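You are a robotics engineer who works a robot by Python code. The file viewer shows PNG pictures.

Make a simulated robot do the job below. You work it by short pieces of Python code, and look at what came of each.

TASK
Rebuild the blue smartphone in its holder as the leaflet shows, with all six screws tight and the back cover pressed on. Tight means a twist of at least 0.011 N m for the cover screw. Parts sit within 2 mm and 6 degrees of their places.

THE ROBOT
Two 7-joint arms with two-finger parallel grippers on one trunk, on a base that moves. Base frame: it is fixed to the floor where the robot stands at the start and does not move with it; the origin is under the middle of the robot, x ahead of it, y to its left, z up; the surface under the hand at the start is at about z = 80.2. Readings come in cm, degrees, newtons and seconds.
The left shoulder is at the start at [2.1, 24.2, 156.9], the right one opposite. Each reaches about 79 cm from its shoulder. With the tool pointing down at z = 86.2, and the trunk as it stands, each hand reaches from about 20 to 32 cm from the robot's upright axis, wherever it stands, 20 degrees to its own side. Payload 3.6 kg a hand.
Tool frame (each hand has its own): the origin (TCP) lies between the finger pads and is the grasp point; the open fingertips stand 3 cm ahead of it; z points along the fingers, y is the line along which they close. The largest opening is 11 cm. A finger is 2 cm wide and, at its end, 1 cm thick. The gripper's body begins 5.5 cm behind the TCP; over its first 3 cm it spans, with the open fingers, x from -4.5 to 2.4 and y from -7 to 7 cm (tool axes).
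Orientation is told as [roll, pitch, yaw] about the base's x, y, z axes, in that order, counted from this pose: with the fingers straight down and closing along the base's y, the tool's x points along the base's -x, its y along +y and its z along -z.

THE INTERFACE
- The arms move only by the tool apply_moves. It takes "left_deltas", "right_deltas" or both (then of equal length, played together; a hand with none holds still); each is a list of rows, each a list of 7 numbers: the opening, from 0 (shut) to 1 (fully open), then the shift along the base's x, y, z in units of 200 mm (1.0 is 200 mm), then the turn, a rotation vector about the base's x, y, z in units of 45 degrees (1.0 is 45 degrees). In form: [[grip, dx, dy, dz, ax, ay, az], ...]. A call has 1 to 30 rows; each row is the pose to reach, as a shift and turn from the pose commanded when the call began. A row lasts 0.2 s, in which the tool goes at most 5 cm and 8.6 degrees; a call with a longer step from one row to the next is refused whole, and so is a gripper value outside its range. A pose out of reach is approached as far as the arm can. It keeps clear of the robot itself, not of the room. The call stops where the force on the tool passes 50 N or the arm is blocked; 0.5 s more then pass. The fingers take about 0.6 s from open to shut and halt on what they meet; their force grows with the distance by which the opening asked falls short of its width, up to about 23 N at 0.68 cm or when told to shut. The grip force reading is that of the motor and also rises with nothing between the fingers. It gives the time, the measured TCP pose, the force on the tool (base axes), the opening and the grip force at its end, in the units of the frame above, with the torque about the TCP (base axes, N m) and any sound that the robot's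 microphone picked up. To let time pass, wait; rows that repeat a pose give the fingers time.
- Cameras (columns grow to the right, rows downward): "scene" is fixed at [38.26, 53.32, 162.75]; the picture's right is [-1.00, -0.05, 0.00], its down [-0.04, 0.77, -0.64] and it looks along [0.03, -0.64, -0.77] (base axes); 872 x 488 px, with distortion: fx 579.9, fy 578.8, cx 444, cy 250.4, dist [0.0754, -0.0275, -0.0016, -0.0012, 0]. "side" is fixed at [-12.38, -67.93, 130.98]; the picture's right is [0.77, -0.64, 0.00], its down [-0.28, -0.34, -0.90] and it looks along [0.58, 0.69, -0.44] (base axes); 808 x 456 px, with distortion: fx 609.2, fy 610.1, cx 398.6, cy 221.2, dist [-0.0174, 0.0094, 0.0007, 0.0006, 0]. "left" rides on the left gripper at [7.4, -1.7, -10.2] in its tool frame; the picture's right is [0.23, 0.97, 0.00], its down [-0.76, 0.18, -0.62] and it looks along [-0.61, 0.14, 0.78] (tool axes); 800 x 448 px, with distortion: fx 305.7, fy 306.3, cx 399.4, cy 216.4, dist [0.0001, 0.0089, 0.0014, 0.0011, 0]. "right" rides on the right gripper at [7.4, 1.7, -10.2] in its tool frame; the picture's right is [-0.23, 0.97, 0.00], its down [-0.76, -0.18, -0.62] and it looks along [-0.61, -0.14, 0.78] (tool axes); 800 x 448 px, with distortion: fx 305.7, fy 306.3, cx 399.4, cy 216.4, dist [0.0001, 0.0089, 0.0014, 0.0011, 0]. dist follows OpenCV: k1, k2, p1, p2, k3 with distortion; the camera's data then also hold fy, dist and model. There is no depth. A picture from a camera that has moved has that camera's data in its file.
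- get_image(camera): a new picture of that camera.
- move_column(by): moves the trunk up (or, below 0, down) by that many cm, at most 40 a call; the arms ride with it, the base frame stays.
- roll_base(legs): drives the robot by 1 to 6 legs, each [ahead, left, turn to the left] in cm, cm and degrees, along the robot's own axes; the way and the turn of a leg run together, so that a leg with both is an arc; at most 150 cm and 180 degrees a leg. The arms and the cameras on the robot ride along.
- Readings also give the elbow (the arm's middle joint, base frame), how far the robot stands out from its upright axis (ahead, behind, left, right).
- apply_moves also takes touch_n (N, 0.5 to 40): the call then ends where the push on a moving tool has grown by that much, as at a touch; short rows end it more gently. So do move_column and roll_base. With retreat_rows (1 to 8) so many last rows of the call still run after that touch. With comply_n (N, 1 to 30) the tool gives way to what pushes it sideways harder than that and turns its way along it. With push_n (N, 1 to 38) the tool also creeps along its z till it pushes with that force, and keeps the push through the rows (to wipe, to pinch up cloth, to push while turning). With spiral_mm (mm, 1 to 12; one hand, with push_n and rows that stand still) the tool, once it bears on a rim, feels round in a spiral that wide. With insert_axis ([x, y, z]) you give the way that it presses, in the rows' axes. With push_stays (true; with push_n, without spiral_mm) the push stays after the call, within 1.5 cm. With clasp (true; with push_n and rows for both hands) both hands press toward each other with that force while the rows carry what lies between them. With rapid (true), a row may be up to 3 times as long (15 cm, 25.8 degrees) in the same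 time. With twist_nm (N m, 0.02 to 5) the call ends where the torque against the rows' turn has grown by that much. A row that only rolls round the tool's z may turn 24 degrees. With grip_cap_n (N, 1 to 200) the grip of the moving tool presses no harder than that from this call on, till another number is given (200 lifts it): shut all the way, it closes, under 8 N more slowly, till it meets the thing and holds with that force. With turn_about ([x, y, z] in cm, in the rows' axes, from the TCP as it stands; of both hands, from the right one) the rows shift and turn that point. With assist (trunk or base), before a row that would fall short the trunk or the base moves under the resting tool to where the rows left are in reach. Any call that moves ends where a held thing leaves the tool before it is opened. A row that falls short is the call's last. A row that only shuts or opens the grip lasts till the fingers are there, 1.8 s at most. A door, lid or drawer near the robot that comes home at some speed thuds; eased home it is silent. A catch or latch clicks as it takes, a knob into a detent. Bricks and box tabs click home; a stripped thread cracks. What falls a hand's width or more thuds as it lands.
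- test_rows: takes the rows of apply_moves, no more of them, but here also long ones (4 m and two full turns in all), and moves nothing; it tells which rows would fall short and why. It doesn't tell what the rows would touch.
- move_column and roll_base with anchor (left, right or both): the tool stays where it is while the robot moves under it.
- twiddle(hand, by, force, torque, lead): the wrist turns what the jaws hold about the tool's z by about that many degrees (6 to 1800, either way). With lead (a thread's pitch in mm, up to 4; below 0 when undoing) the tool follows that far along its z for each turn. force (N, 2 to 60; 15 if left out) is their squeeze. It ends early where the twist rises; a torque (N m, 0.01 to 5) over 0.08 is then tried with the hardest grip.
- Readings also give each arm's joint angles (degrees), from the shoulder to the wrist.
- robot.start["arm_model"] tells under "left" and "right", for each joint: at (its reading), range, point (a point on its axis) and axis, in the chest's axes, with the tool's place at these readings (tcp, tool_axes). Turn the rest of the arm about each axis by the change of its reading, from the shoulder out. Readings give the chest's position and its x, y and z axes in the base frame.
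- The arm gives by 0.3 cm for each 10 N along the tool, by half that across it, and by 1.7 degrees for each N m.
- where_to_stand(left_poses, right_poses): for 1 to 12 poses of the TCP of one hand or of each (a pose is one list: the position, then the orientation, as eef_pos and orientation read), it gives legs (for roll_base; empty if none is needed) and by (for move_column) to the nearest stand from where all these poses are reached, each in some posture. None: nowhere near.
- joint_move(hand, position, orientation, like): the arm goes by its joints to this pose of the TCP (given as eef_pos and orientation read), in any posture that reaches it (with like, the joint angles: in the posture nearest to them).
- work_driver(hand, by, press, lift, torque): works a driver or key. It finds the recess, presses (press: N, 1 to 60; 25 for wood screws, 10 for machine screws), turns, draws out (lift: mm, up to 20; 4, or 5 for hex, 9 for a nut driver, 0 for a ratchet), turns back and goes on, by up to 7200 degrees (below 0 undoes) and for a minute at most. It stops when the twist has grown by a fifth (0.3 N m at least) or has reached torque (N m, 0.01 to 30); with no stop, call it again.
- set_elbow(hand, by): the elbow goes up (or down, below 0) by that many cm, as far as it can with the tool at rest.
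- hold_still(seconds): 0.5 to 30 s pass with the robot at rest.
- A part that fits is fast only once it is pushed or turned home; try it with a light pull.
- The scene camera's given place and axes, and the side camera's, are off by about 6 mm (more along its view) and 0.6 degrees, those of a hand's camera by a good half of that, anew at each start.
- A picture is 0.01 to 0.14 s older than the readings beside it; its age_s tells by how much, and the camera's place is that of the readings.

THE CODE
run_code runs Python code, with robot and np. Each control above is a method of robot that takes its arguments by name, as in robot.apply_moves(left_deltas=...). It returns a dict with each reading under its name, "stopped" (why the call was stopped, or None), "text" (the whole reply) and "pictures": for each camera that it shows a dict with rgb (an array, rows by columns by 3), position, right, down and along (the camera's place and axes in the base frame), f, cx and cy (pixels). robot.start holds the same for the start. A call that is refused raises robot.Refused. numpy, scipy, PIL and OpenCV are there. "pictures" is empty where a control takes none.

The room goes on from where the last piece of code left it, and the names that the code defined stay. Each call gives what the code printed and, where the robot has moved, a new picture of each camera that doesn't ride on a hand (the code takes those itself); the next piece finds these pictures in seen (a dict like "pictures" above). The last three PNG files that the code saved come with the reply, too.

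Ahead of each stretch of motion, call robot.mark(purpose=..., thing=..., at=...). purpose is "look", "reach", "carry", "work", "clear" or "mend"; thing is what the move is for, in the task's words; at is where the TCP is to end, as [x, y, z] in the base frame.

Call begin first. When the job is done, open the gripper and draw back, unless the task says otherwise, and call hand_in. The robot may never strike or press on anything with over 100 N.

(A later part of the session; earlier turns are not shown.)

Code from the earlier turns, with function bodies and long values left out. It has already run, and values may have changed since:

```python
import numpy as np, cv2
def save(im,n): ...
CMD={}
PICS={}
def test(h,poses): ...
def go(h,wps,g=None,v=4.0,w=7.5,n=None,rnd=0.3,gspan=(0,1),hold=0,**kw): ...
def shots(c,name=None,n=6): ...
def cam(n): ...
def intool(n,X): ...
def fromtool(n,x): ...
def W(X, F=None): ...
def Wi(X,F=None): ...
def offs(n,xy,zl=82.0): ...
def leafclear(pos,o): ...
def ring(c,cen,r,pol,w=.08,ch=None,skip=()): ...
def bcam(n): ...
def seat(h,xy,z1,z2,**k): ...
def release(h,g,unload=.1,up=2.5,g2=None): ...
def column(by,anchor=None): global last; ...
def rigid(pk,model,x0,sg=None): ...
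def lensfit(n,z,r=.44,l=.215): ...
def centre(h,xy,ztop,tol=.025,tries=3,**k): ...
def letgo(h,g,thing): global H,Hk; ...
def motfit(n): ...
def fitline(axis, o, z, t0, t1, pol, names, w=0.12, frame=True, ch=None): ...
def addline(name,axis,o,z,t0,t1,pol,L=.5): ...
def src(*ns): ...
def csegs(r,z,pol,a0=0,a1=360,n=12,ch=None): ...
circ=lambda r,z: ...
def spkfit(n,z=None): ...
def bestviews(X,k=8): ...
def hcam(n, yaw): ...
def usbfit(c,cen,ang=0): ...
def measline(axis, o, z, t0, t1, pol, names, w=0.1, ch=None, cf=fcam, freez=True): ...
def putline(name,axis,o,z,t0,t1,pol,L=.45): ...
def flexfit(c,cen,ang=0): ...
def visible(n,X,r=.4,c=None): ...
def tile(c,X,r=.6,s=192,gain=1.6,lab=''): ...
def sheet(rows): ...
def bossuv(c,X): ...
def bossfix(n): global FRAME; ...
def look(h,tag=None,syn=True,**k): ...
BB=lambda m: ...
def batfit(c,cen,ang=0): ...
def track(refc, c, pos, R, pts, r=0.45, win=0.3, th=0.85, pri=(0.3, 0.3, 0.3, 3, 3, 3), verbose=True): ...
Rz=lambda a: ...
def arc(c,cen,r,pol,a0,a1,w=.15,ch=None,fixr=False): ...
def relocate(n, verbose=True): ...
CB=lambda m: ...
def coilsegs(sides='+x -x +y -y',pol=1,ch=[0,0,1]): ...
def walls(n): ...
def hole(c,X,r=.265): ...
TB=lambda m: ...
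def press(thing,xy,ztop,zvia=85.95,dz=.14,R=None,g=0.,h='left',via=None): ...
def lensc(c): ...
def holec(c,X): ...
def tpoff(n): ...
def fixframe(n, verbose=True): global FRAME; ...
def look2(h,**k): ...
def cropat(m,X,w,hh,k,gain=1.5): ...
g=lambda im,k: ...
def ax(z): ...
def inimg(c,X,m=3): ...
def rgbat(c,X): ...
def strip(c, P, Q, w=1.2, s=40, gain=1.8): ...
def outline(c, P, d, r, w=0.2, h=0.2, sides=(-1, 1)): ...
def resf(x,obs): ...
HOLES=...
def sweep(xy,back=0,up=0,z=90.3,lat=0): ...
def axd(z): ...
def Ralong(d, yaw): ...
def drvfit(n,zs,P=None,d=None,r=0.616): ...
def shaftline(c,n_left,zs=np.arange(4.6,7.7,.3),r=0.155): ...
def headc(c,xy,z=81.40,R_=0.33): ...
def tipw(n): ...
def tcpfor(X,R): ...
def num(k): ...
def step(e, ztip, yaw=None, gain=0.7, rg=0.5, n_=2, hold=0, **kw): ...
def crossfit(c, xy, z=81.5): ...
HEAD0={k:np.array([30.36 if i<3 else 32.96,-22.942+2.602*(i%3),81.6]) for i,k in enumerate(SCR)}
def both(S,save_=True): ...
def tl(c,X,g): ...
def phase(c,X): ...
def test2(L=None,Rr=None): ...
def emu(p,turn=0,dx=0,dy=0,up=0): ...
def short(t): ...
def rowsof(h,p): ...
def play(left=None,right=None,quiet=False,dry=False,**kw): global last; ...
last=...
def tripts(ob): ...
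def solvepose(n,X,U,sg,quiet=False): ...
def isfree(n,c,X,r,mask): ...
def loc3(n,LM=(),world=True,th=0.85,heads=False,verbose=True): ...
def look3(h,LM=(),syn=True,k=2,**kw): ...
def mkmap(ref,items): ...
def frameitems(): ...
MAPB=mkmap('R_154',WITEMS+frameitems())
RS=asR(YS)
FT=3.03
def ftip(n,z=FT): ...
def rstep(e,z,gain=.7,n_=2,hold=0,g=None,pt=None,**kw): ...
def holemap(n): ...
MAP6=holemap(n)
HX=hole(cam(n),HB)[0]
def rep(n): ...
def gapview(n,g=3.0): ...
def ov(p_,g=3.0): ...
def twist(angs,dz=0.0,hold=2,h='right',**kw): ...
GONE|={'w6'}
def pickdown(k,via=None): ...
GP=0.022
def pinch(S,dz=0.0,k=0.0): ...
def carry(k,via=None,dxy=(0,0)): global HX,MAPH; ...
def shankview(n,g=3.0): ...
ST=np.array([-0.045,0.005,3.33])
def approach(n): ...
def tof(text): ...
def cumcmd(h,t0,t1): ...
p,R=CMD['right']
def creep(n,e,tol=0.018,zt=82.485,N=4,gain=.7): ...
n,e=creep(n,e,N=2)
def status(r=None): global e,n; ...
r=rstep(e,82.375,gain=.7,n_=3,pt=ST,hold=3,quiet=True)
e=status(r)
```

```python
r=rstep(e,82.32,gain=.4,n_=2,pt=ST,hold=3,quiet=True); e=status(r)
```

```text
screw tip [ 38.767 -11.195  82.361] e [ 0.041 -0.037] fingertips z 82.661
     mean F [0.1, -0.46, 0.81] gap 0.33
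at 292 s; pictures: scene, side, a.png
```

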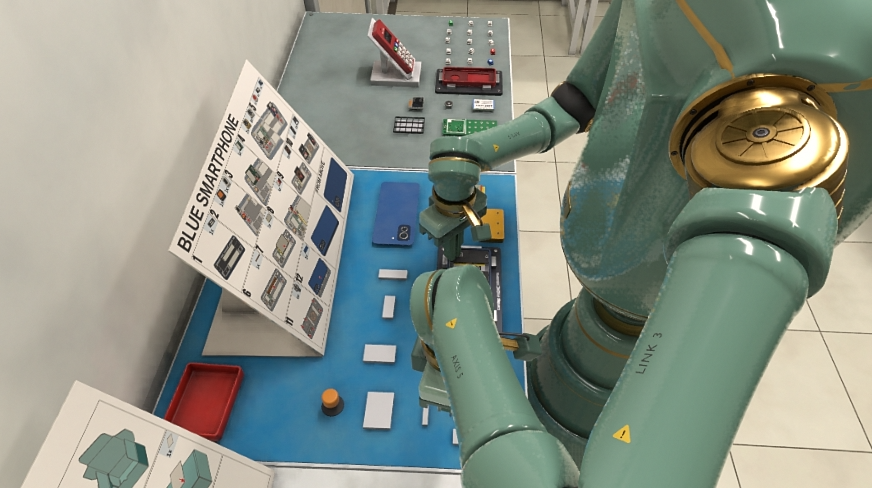

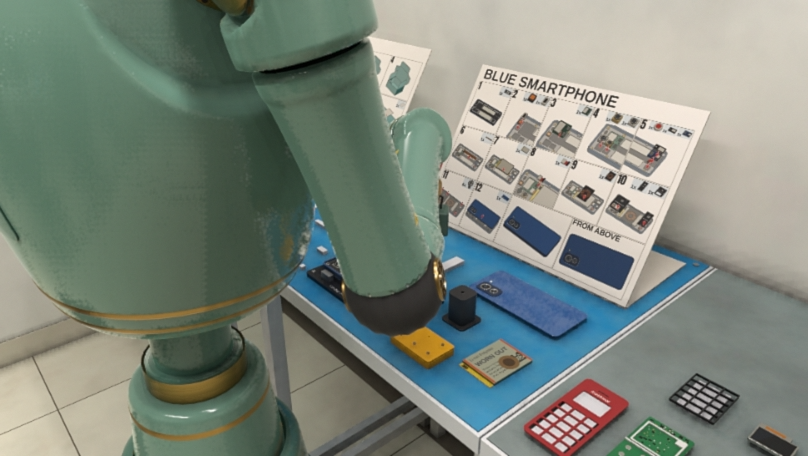

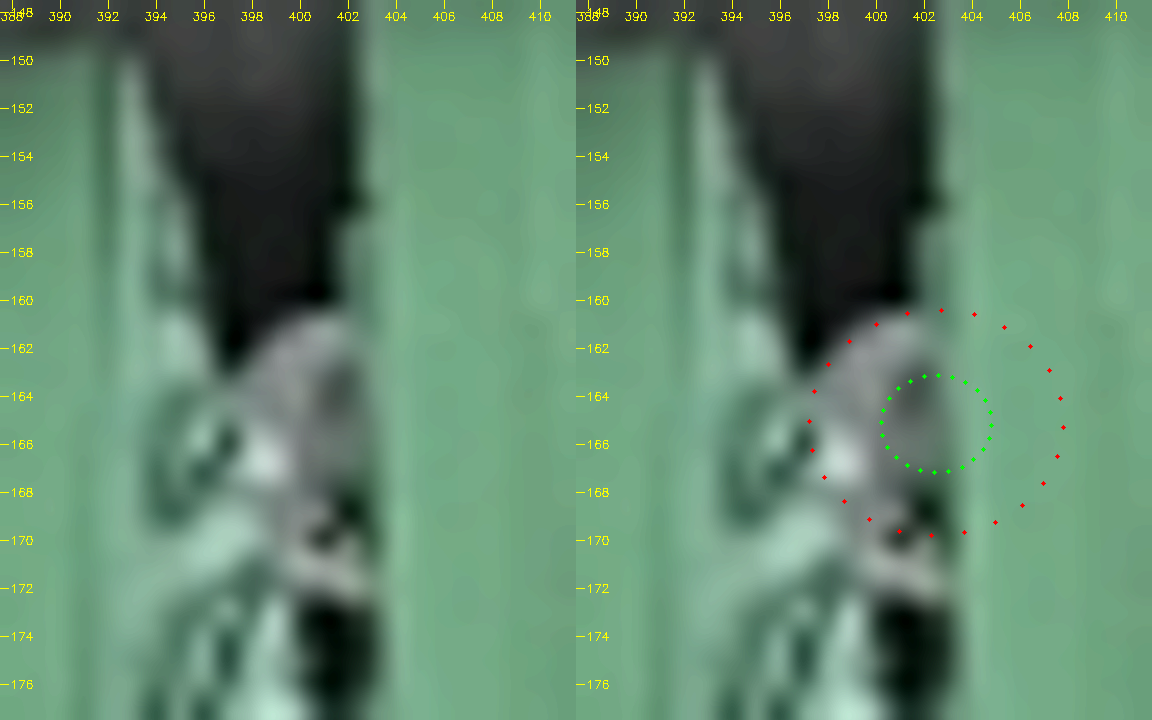

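```python
p,R=CMD['right']
r=play(right=[(p,R,0.07)]*3,quiet=True); e=status(r); gapview(n,2.0)
```

```text
screw tip [ 38.775 -11.203  82.351] e [ 0.032 -0.029] fingertips z 82.651
     mean F [-0.74, -0.67, 1.14] gap 0.83
at 293 s; pictures: scene, side, a.png
```

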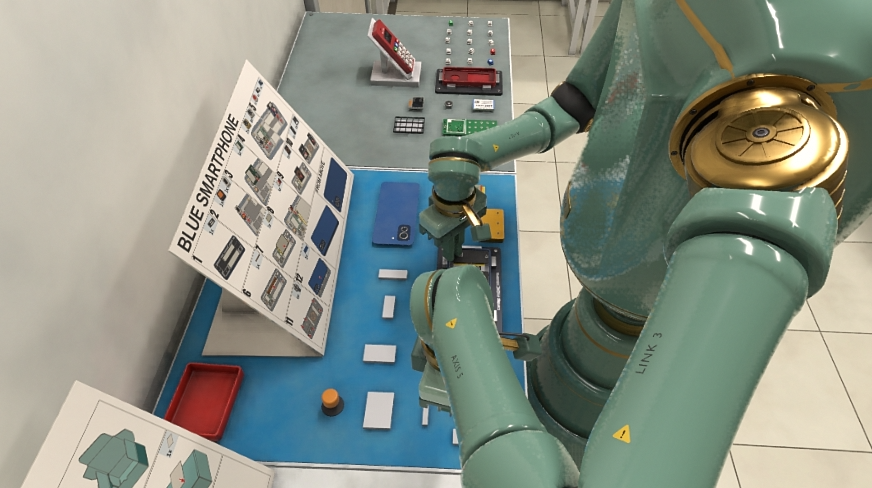

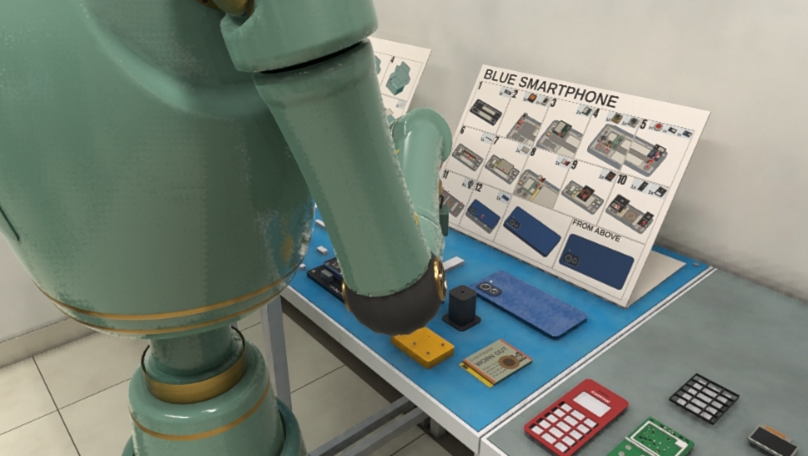

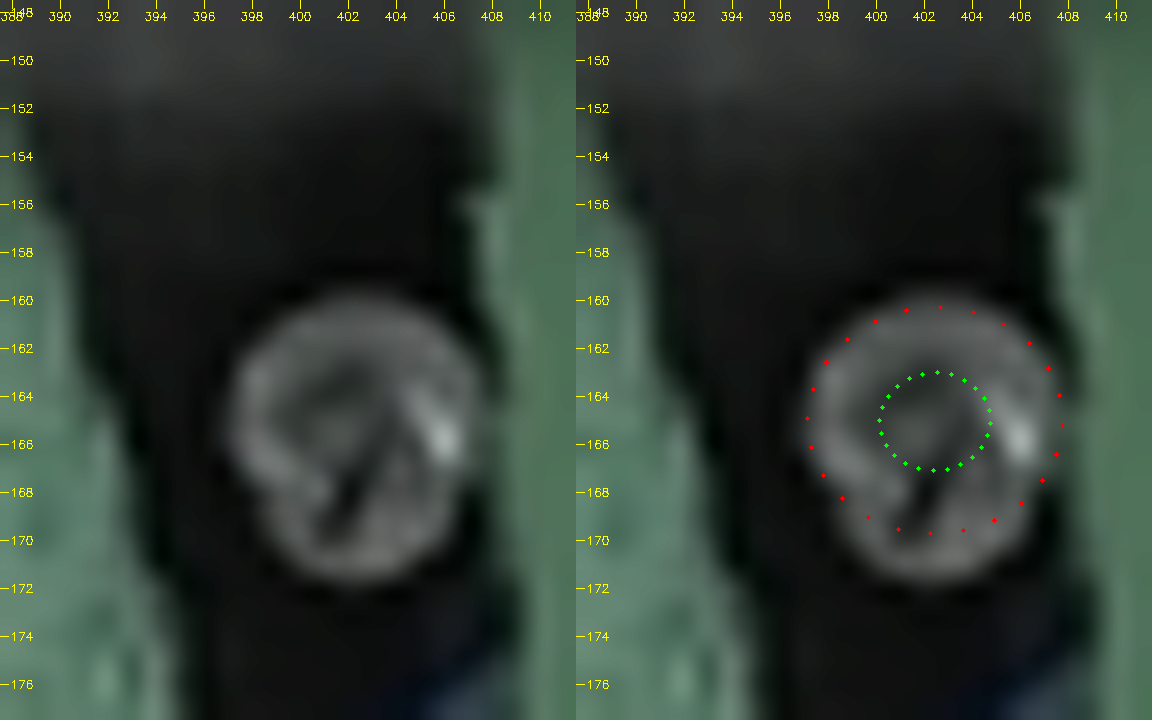

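```python
def pickdown(k):
    S=HEAD0[k].copy(); S[0]-=0.005; S[1]+=0.01
    p,R=CMD['right']
    robot.mark(purpose='reach',thing='next screw',at=(S+[0,0,2.83]).round(2).tolist())
    d=(S-p)*[1,1,0]; d/=np.linalg.norm(d)
    wp=[(p+[0,0,1.0],R),(p+d*1.5+[0,0,2.0],RS),(S-d*1.2+[0,0,FT+2.4],RS),(S+[0,0,FT+1.2],RS),(S+[0,0,FT+0.28],RS)]
    r=go('right',wp,g=0.07,v=3.0,rnd=.35)
    n=look3('right',MAPB); P,q=crossfit(cam(n),S[:2],81.6); print('  head',P.round(3),q)
    if q>.6 and np.linalg.norm(P-S)<.06: S=P
    GONE.add(k)
    e=S-ftip(n); print('  e',e.round(3))
    r=rstep(e,81.37,gain=.7,n_=2,quiet=True)
    n=look3('right',MAPB,verbose=False); e=S-ftip(n); print('  tips',ftip(n).round(3),'screw in tool',intool(n,S).round(3),r['right_force'])
    for it in range(2):
        t=intool(n,S)
        if abs(t[0])<.08 and abs(t[1])<.06 and 2.785<t[2]<2.85: break
        zt=ftip(n)[2]; r=rstep(e,zt+(81.39-zt)*.8,gain=.6,n_=2,quiet=True)
        n=look3('right',MAPB,verbose=False); e=S-ftip(n); print('  tips',ftip(n).round(3),'screw in tool',intool(n,S).round(3),r['right_force'])
    save(cropat(n,S,25,25,14,1.8),'a.png')
    return n,S
H1=W(np.r_[HOLES['h1'],82.43])
t=test('right',[(HEAD0['s3']+[0,0,6],RS),(HEAD0['s3']+[0,0,2.8],RS),(HEAD0['s3']+[0,2,6],RS),(H1+[0,0,6],RS),(H1+[0,0,3.2],RS)]); print(t)
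if t.startswith('every'): n,S=pickdown('s3')
```

```text
every row is in reach
  right t 294.5 pos [30.43, -17.9, 84.88] ori [0.0, -0.1, -45.0] F [-0.1, -0.2, 0.6] gap 0.88 gF 0.0 q [2, 21, -46, 119, 148, 127, -134]
  >> right joints allow a turn about the tool's z of: [90.0, -60.0]
R_184 TCP [ 30.391 -17.795  84.863] [0.01, -0.07, -45.0] cmd [ 30.36 -17.73  84.91] | 10 marks, med 0.46 max 3.01 (y1)
  head [ 30.365 -17.738  81.6  ] 0.6035505
  e [-0.028  0.06  -0.233]
  tips [ 30.382 -17.672  81.429] screw in tool [-0.035 -0.059  2.859] [1.0, -0.1, -0.6]
  tips [ 30.332 -17.713  81.418] screw in tool [-0.041  0.005  2.848] [0.0, 1.6, 1.2]
at 296 s; pictures: scene, side, a.png
```

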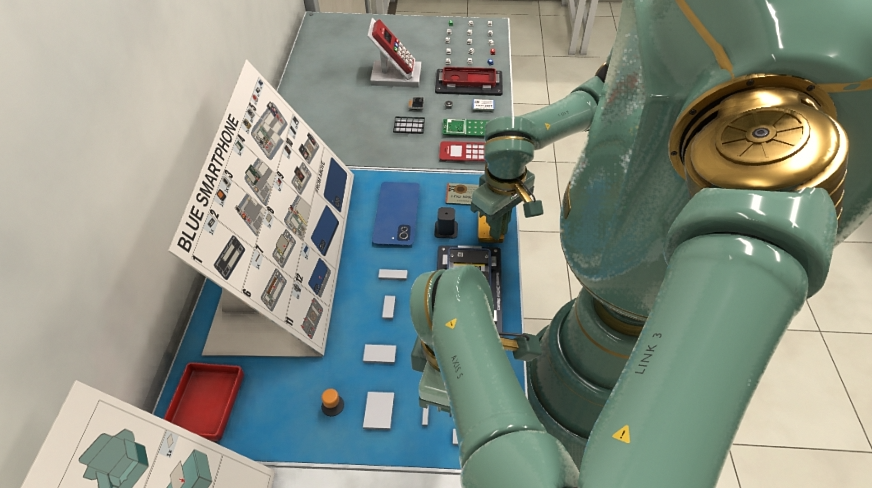

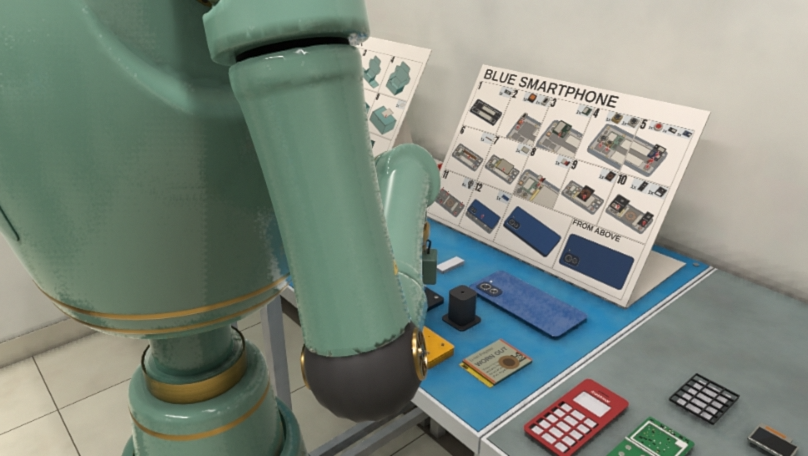

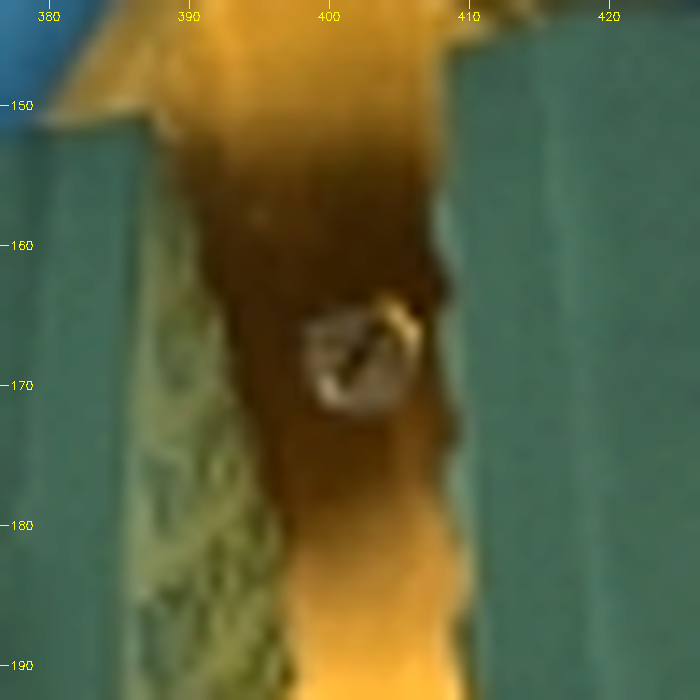

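```python
t0=intool(n,S)
n,t=pinch(S,-0.015)
ok=abs(t[2]-t0[2])<.035 and abs(t[1])<.06 and .29<last['right_finger_gap']<.38
print(ok)
MAPALL={**MAPB,**MAP6,**MAPH}
def carry(k):
    global HX,MAPH
    HB=W(np.r_[HOLES[k],82.43])
    robot.mark(purpose='carry',thing='screw to its hole',at=(HB+[0,0,3.2]).round(2).tolist())
    p,R=CMD['right']; d=(HB-p)*[1,1,0]; d/=np.linalg.norm(d)
    r=go('right',[(p+[0,0,1.1],R),(p+d*1.8+[0,0,3.3],RS),(HB+[0,0,FT+3.0],RS)],v=3.0,rnd=.25)
    n=look3('right',MAPALL,k=16)
    HX,rr,rms=hole(cam(n),HB); print('  hole',HX.round(3),round(rr,3),round(rms,3),'frame coords',Wi(HX).round(3))
    GONE.add('w'+k[1]); MAPH=holemap(n); print('  marks',list(MAPH))
    shankview(n); save(PICS[n]['rgb'],'b.png'); return n
if ok: n=carry('h1')
```

```text
right t 297.5 pos [30.38, -17.73, 84.45] ori [0.0, 0.0, -45.0] F [-0.3, -1.2, 2.9] gap 0.29 gF 23.3 q [1, 21, -46, 118, 148, 126, -134]
  >> left_mean force: [-0.05, 0.0, -0.26]
  >> right_mean force: [-0.48, -0.6, 4.17]
  >> right joints allow a turn about the tool's z of: [80.0, -60.0]
R_187 TCP [ 30.365 -17.722  84.432] [-0.03, -0.0, -45.01] cmd [ 30.33 -17.71  84.43] | 10 marks, med 0.37 max 0.97 (c8)
  tips [ 30.364 -17.723  81.402] screw in tool [-0.011 -0.01   2.832]
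False
at 298 s; pictures: scene, side, a.png
```

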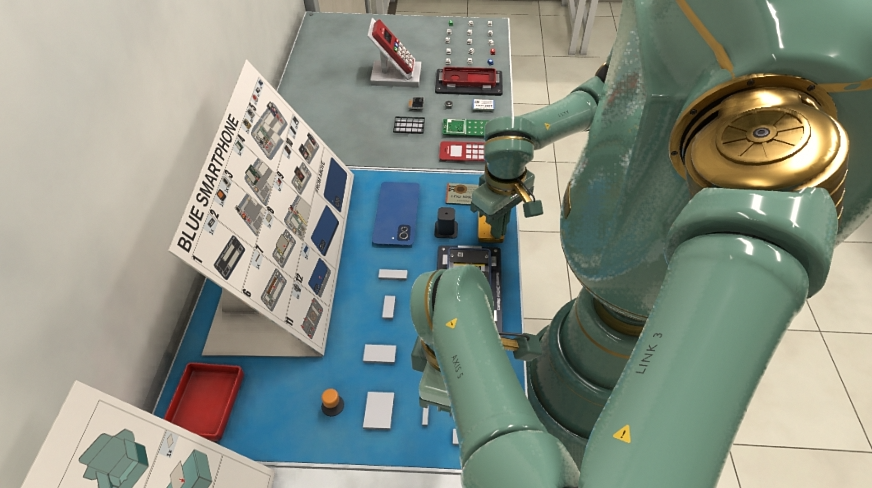

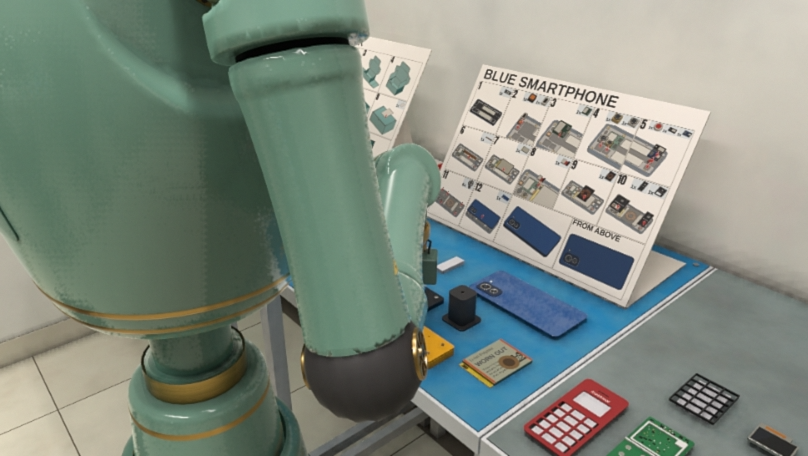

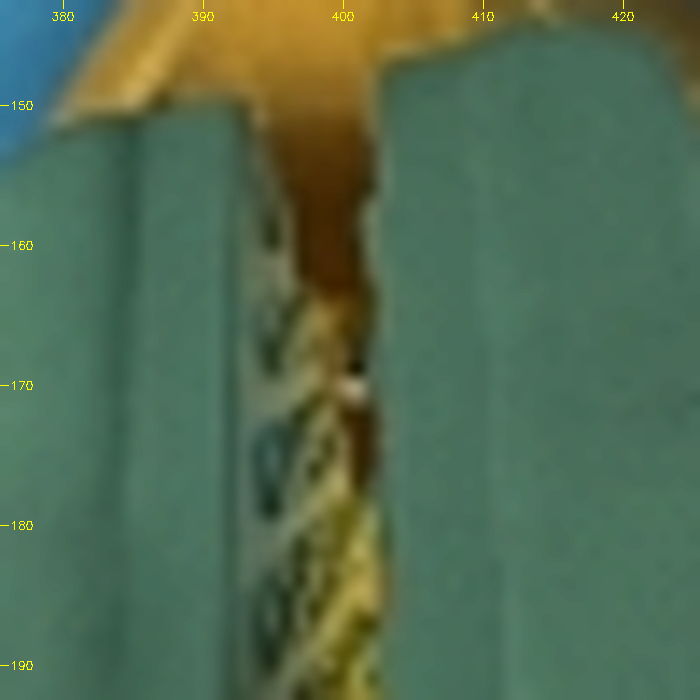

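```python
p,R=CMD['right']
r=play(right=[(p,R,GP)]*3,grip_cap_n=6)
n=look3('right',MAPB); t=intool(n,S); print('  tips',ftip(n).round(3),'screw in tool',t.round(3))
save(np.hstack([cropat(n,S,25,25,14,1.8)]),'a.png')
```

```text
right t 298.2 pos [30.38, -17.73, 84.45] ori [0.1, 0.0, -45.1] F [-0.3, -0.3, 4.2] gap 0.29 gF 22.9 q [1, 21, -46, 118, 148, 126, -134]
  >> left_mean force: [-0.26, -0.25, -0.29]
  >> right_mean force: [-0.7, -0.36, 4.08]
  >> right joints allow a turn about the tool's z of: [80.0, -60.0]
R_188 TCP [ 30.362 -17.721  84.427] [0.01, 0.0, -45.04] cmd [ 30.37 -17.72  84.43] | 10 marks, med 0.37 max 0.95 (c8)
  tips [ 30.363 -17.72   81.397] screw in tool [-0.014 -0.011  2.827]
at 298 s; pictures: scene, side, a.png
```

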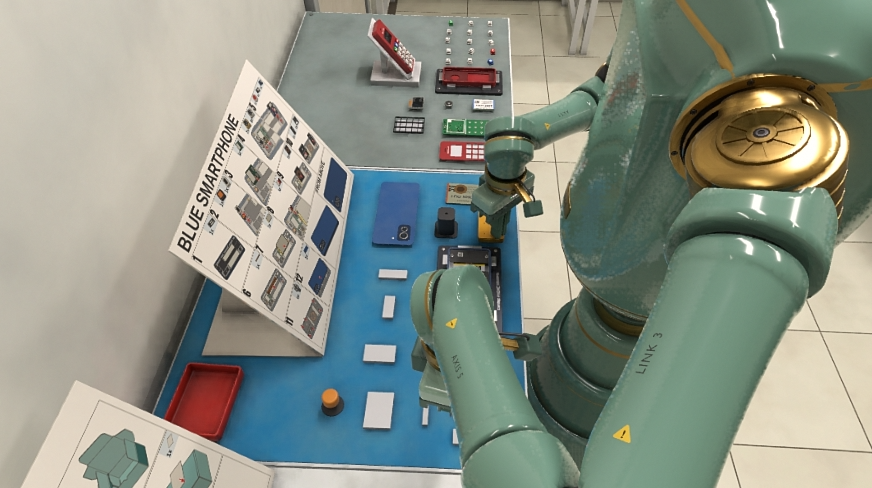

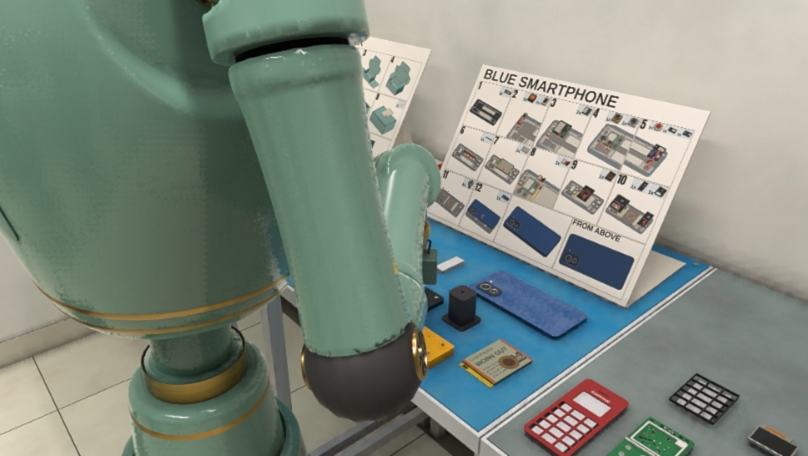

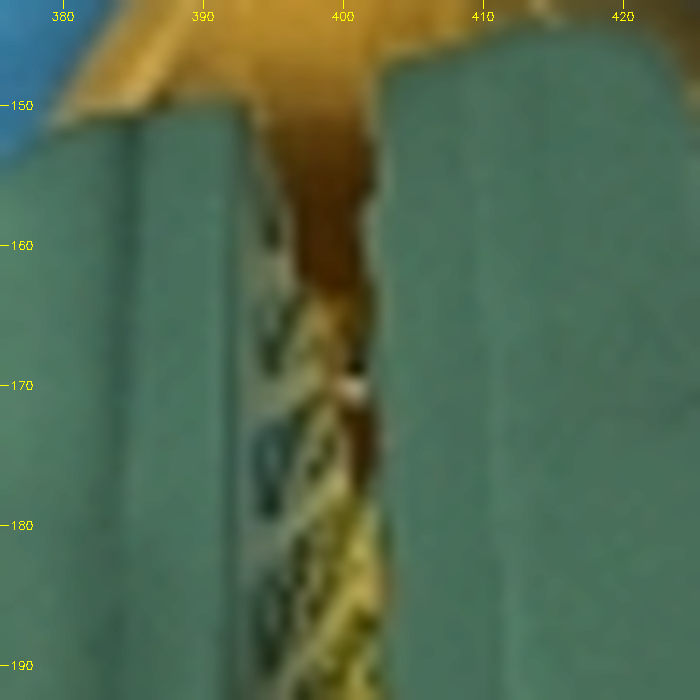

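```python
p,R=CMD['right']; GP=0.0
r=play(right=[(p,R,GP)]*4,grip_cap_n=8)
n=look3('right',MAPB); t=intool(n,S); print('  tips',ftip(n).round(3),'screw in tool',t.round(3))
save(np.hstack([cropat(n,S,25,25,14,1.8)]),'a.png')
```

```text
right t 299.2 pos [30.37, -17.75, 84.45] ori [0.1, 0.0, -45.1] F [-0.8, -1.8, 4.4] gap 0.33 gF 7.8 q [1, 21, -46, 118, 148, 126, -134]
  >> left_mean force: [-0.11, -0.01, -0.34]
  >> right_mean force: [-1.22, -1.08, 4.29]
  >> right joints allow a turn about the tool's z of: [80.0, -60.0]
R_189 TCP [ 30.347 -17.735  84.43 ] [-0.01, 0.01, -45.06] cmd [ 30.36 -17.72  84.43] | 10 marks, med 0.37 max 1.08 (c8)
  tips [ 30.346 -17.735  81.4  ] screw in tool [-0.015  0.011  2.83 ]
at 299 s; pictures: scene, side, a.png
```

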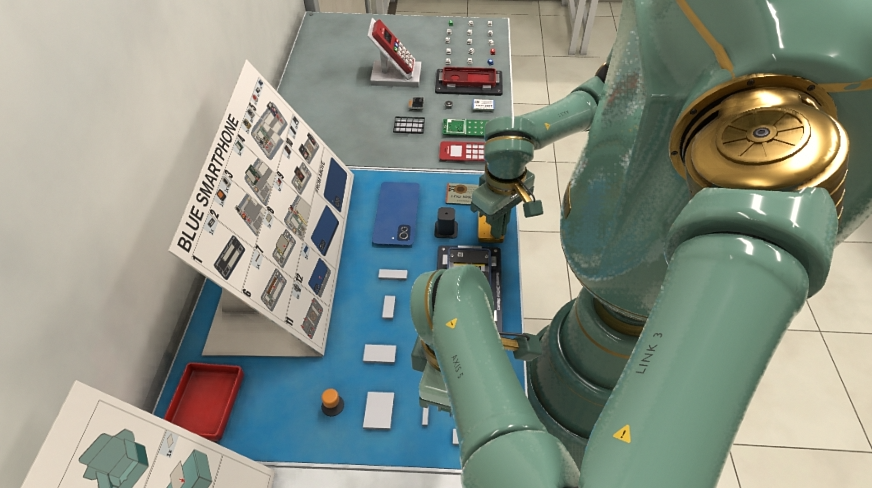

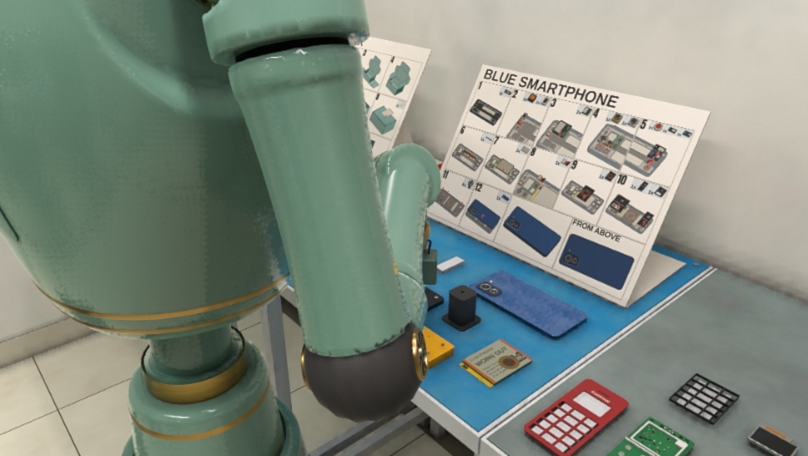

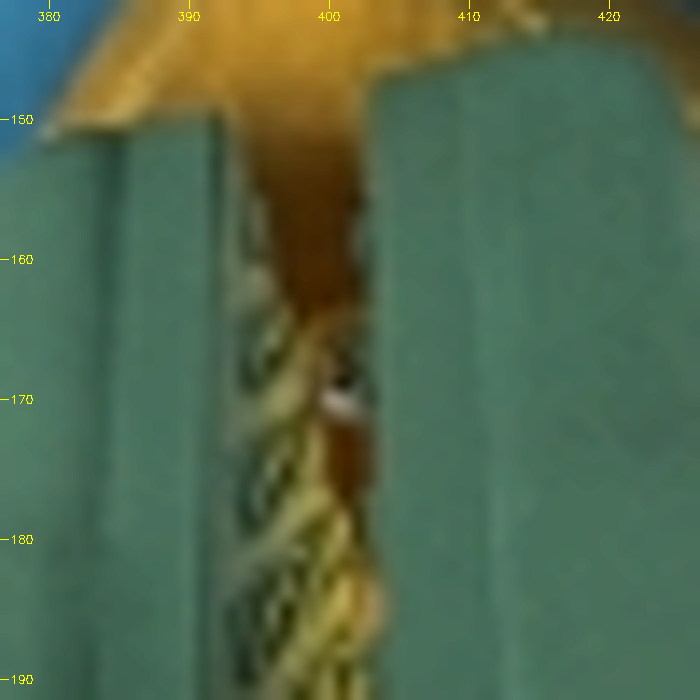

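```python
n=carry('h1')
```

```text
right t 302.2 pos [38.88, 2.63, 88.48] ori [0.1, 0.0, -45.1] F [-0.3, -0.7, 0.0] gap 0.35 gF 7.8 q [28, -10, -63, 84, 152, 129, -120]
  >> right joints allow a turn about the tool's z of: [0.0, -60.0]
R_190 TCP [38.88   2.615 88.539] [-0.01, -0.06, -44.98] cmd [38.8   2.58 88.46] | 22 marks, med 0.42 max 1.70 (c12)
  hole [38.832  2.539 82.43 ] 0.267 0.008 frame coords [38.792  2.546 82.43 ]
  marks ['y1', 'mhs1', 'mped1', 'mhs3', 'mc5', 'mc6', 'mc8', 'mt1', 'mt2', 'mt3', 'mt4', 'mt5', 'mhs4', 'mc10', 'mc11', 'mc12', 'w2', 'w4', 'coilc', 'ln1', 'ln2', 'tab', 'batq', 'baty', 'baty3']
at 302 s; pictures: scene, side, a.png, b.png
```

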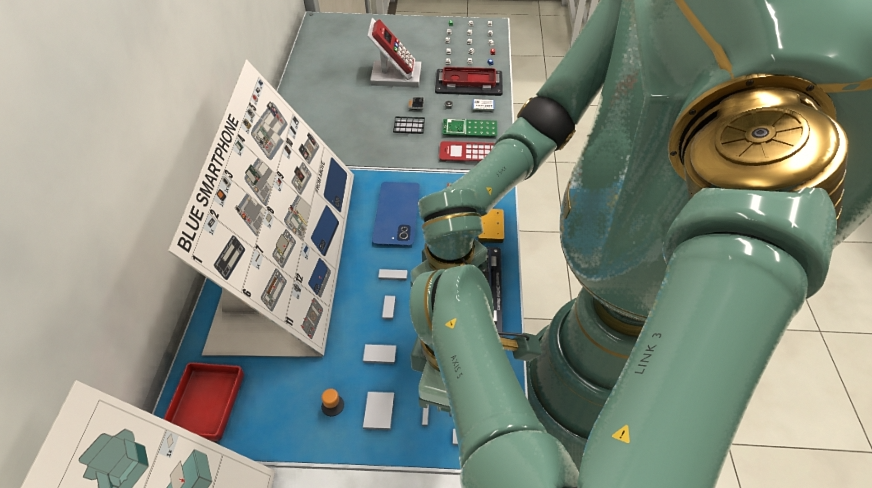

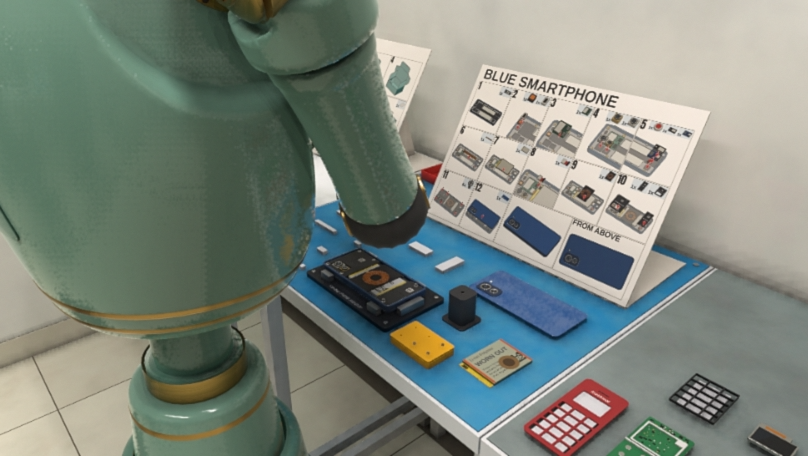

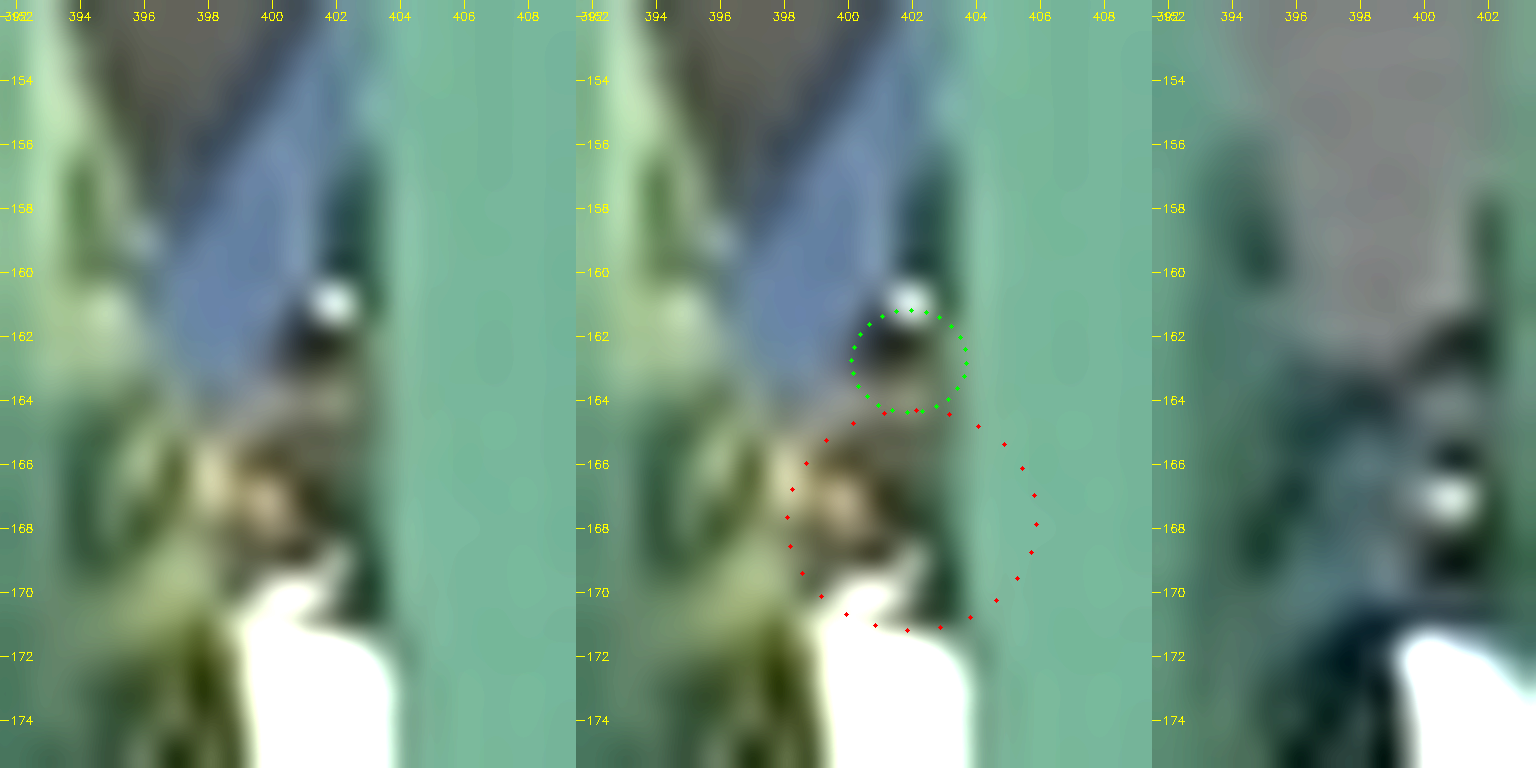

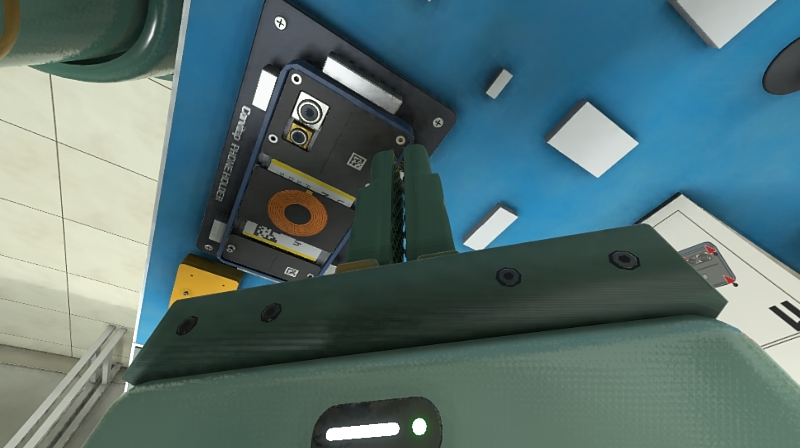

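```python
ST=np.array([0.015,0.0,3.335])
def approach(n):
    global e
    r=rstep(HX-fromtool(n,ST)+[0.02,-0.07,0],82.66,gain=1,n_=5,pt=ST)
    n=look3('right',MAPH,world=False); e=rep(n)
    for it in range(3):
        z=fromtool(n,ST)[2]
        if np.linalg.norm(e[:2])<.035 and z<82.6: break
        r=rstep(e,z+np.clip((82.47-z)*.8,-.3,0),gain=.7,n_=2,pt=ST,quiet=True)
        n=look3('right',MAPH,world=False,verbose=False); e=rep(n)
    PICS[n]['rgb']=shots('right','tmp',12)['rgb']; gapview(n)
    return n,e
print(play(right=[(CMD['right'][0]-[0,0,2.9],CMD['right'][1],GP)],dry=True))
n,e=approach(n)
```

```text
every row is in reach
  right t 303.7 pos [38.83, 2.32, 85.88] ori [0.0, 0.0, -45.1] F [0.9, 0.2, 0.2] gap 0.35 gF 7.9 q [27, -10, -64, 79, 156, 122, -117]
  >> right joints allow a turn about the tool's z of: [0.0, -60.0]
R_191 TCP [38.842  2.451 85.861] [-0.04, -0.03, -45.01] cmd [38.86  2.46 86.  ] | 22 marks, med 0.09 max 0.71 (mc12)
screw tip [38.831  2.459 82.526] e [0.001 0.08 ] fingertips z 82.831
screw tip [38.847  2.478 82.543] e [-0.015  0.062] fingertips z 82.848
screw tip [38.795  2.509 82.369] e [0.037 0.03 ] fingertips z 82.674
screw tip [38.807  2.525 82.379] e [0.026 0.015] fingertips z 82.684
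at 305 s; pictures: scene, side, a.png
```

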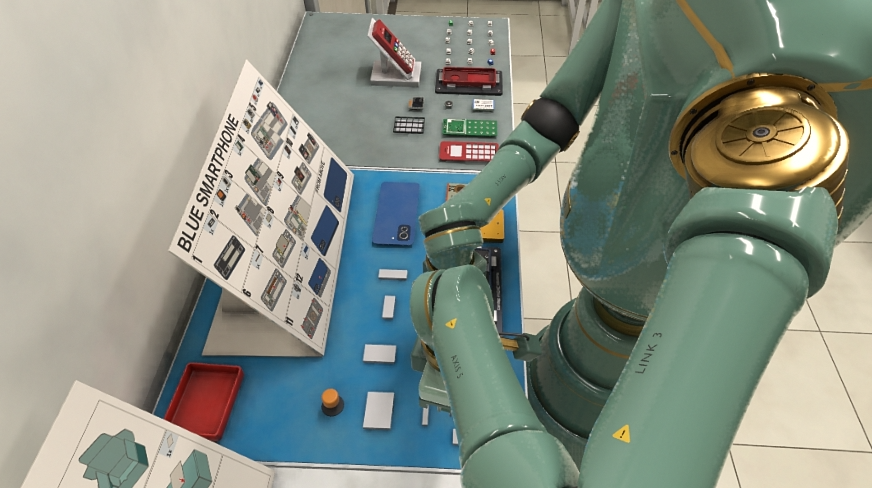

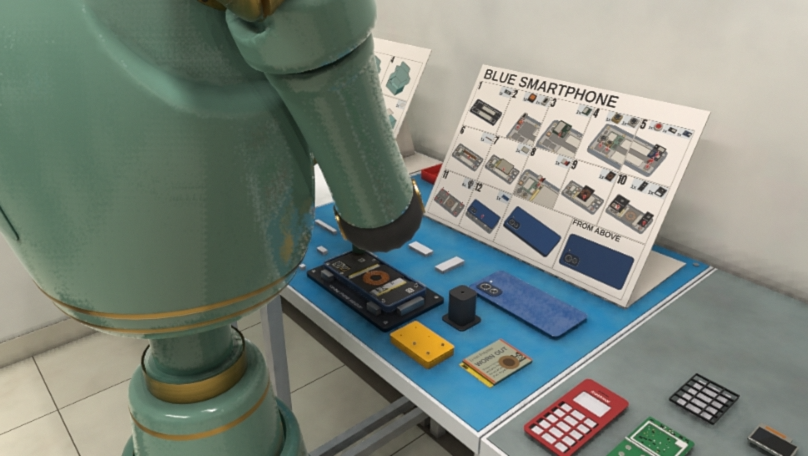

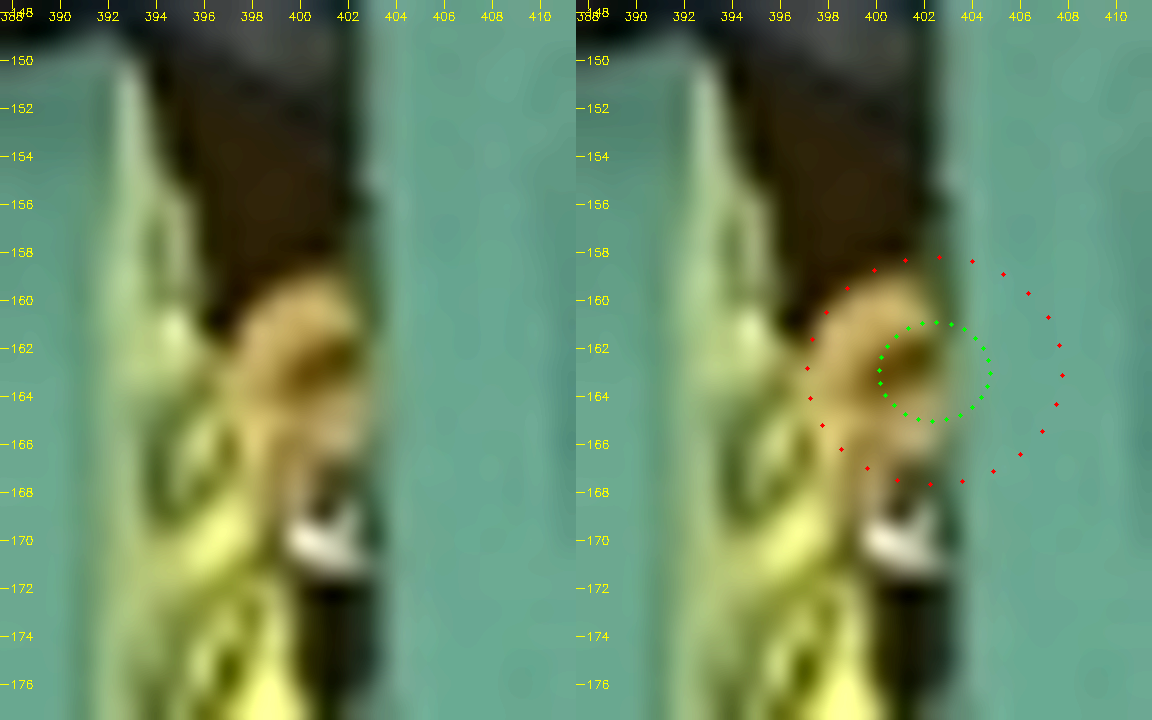

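```python
print(last['right_force'])
robot.mark(purpose='work',thing='set the screw into its hole',at=(HX+[0,0,3.2]).round(2).tolist())
r=rstep(e,82.335,gain=.3,n_=2,pt=ST,hold=2,quiet=True); e=status(r); print(r['right_ft_torque'])
```

```text
[0.2, 0.2, 0.2]
screw tip [38.831  2.542 82.365] e [ 0.002 -0.003] fingertips z 82.670
     mean F [-0.48, -0.15, 0.46] gap 0.35
[-0.03, 0.02, -0.03]
at 306 s; pictures: scene, side, a.png
```

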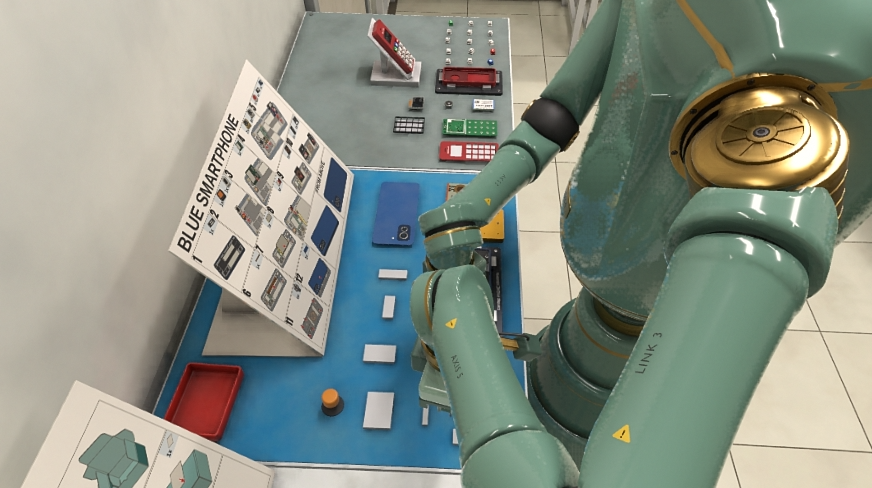

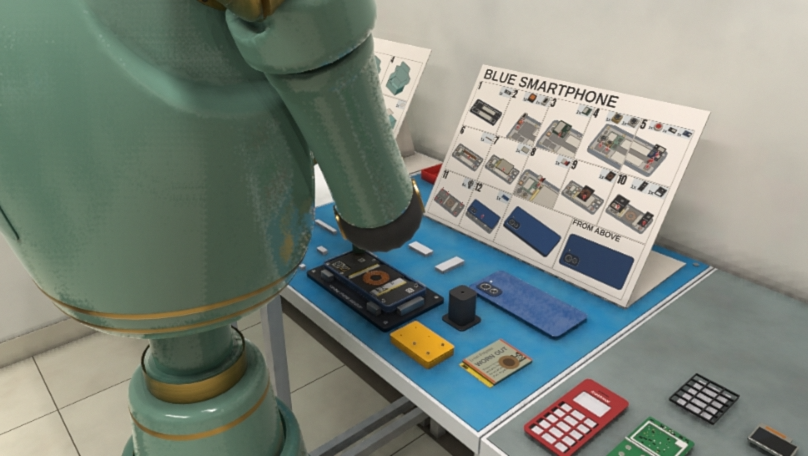

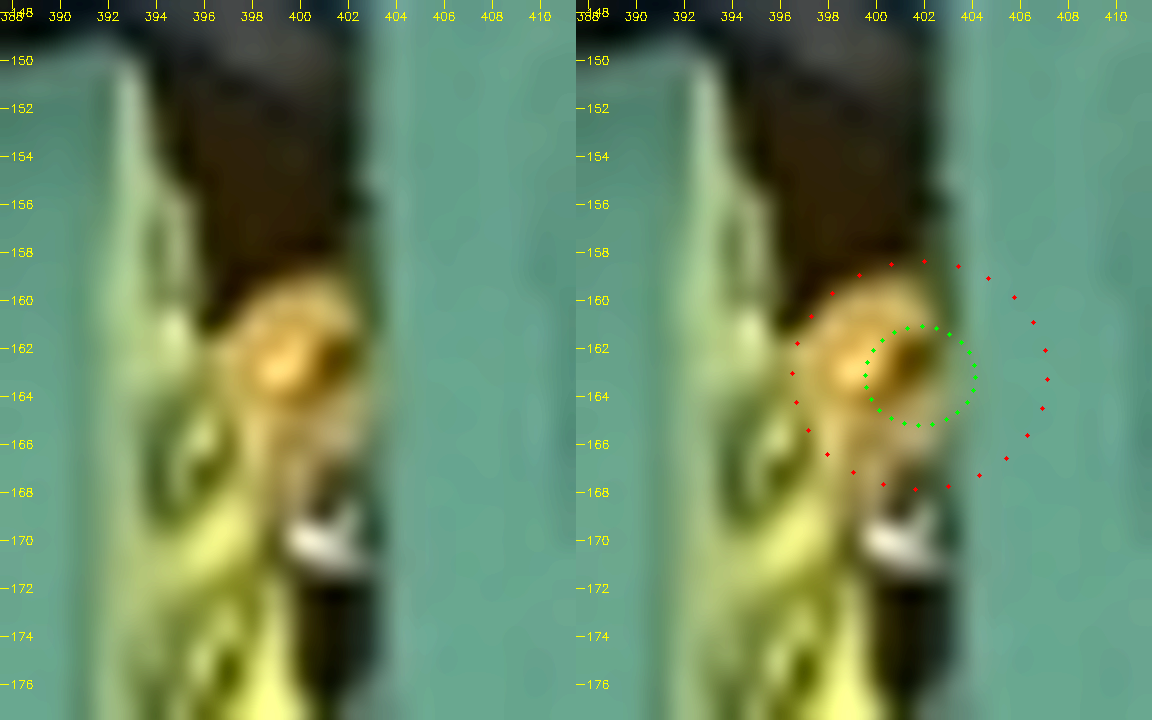

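```python
def letscrew():
    p,R=CMD['right']; robot.mark(purpose='clear',thing='screw',at=p.round(2).tolist())
    r=play(right=[(p,R,0.07)]*3,quiet=True); e=status(r); gapview(n,2.0)
letscrew()
```

```text
screw tip [38.838  2.589 82.361] e [-0.005 -0.049] fingertips z 82.666
     mean F [0.23, -0.2, 1.16] gap 0.93
at 308 s; pictures: scene, side, a.png
```

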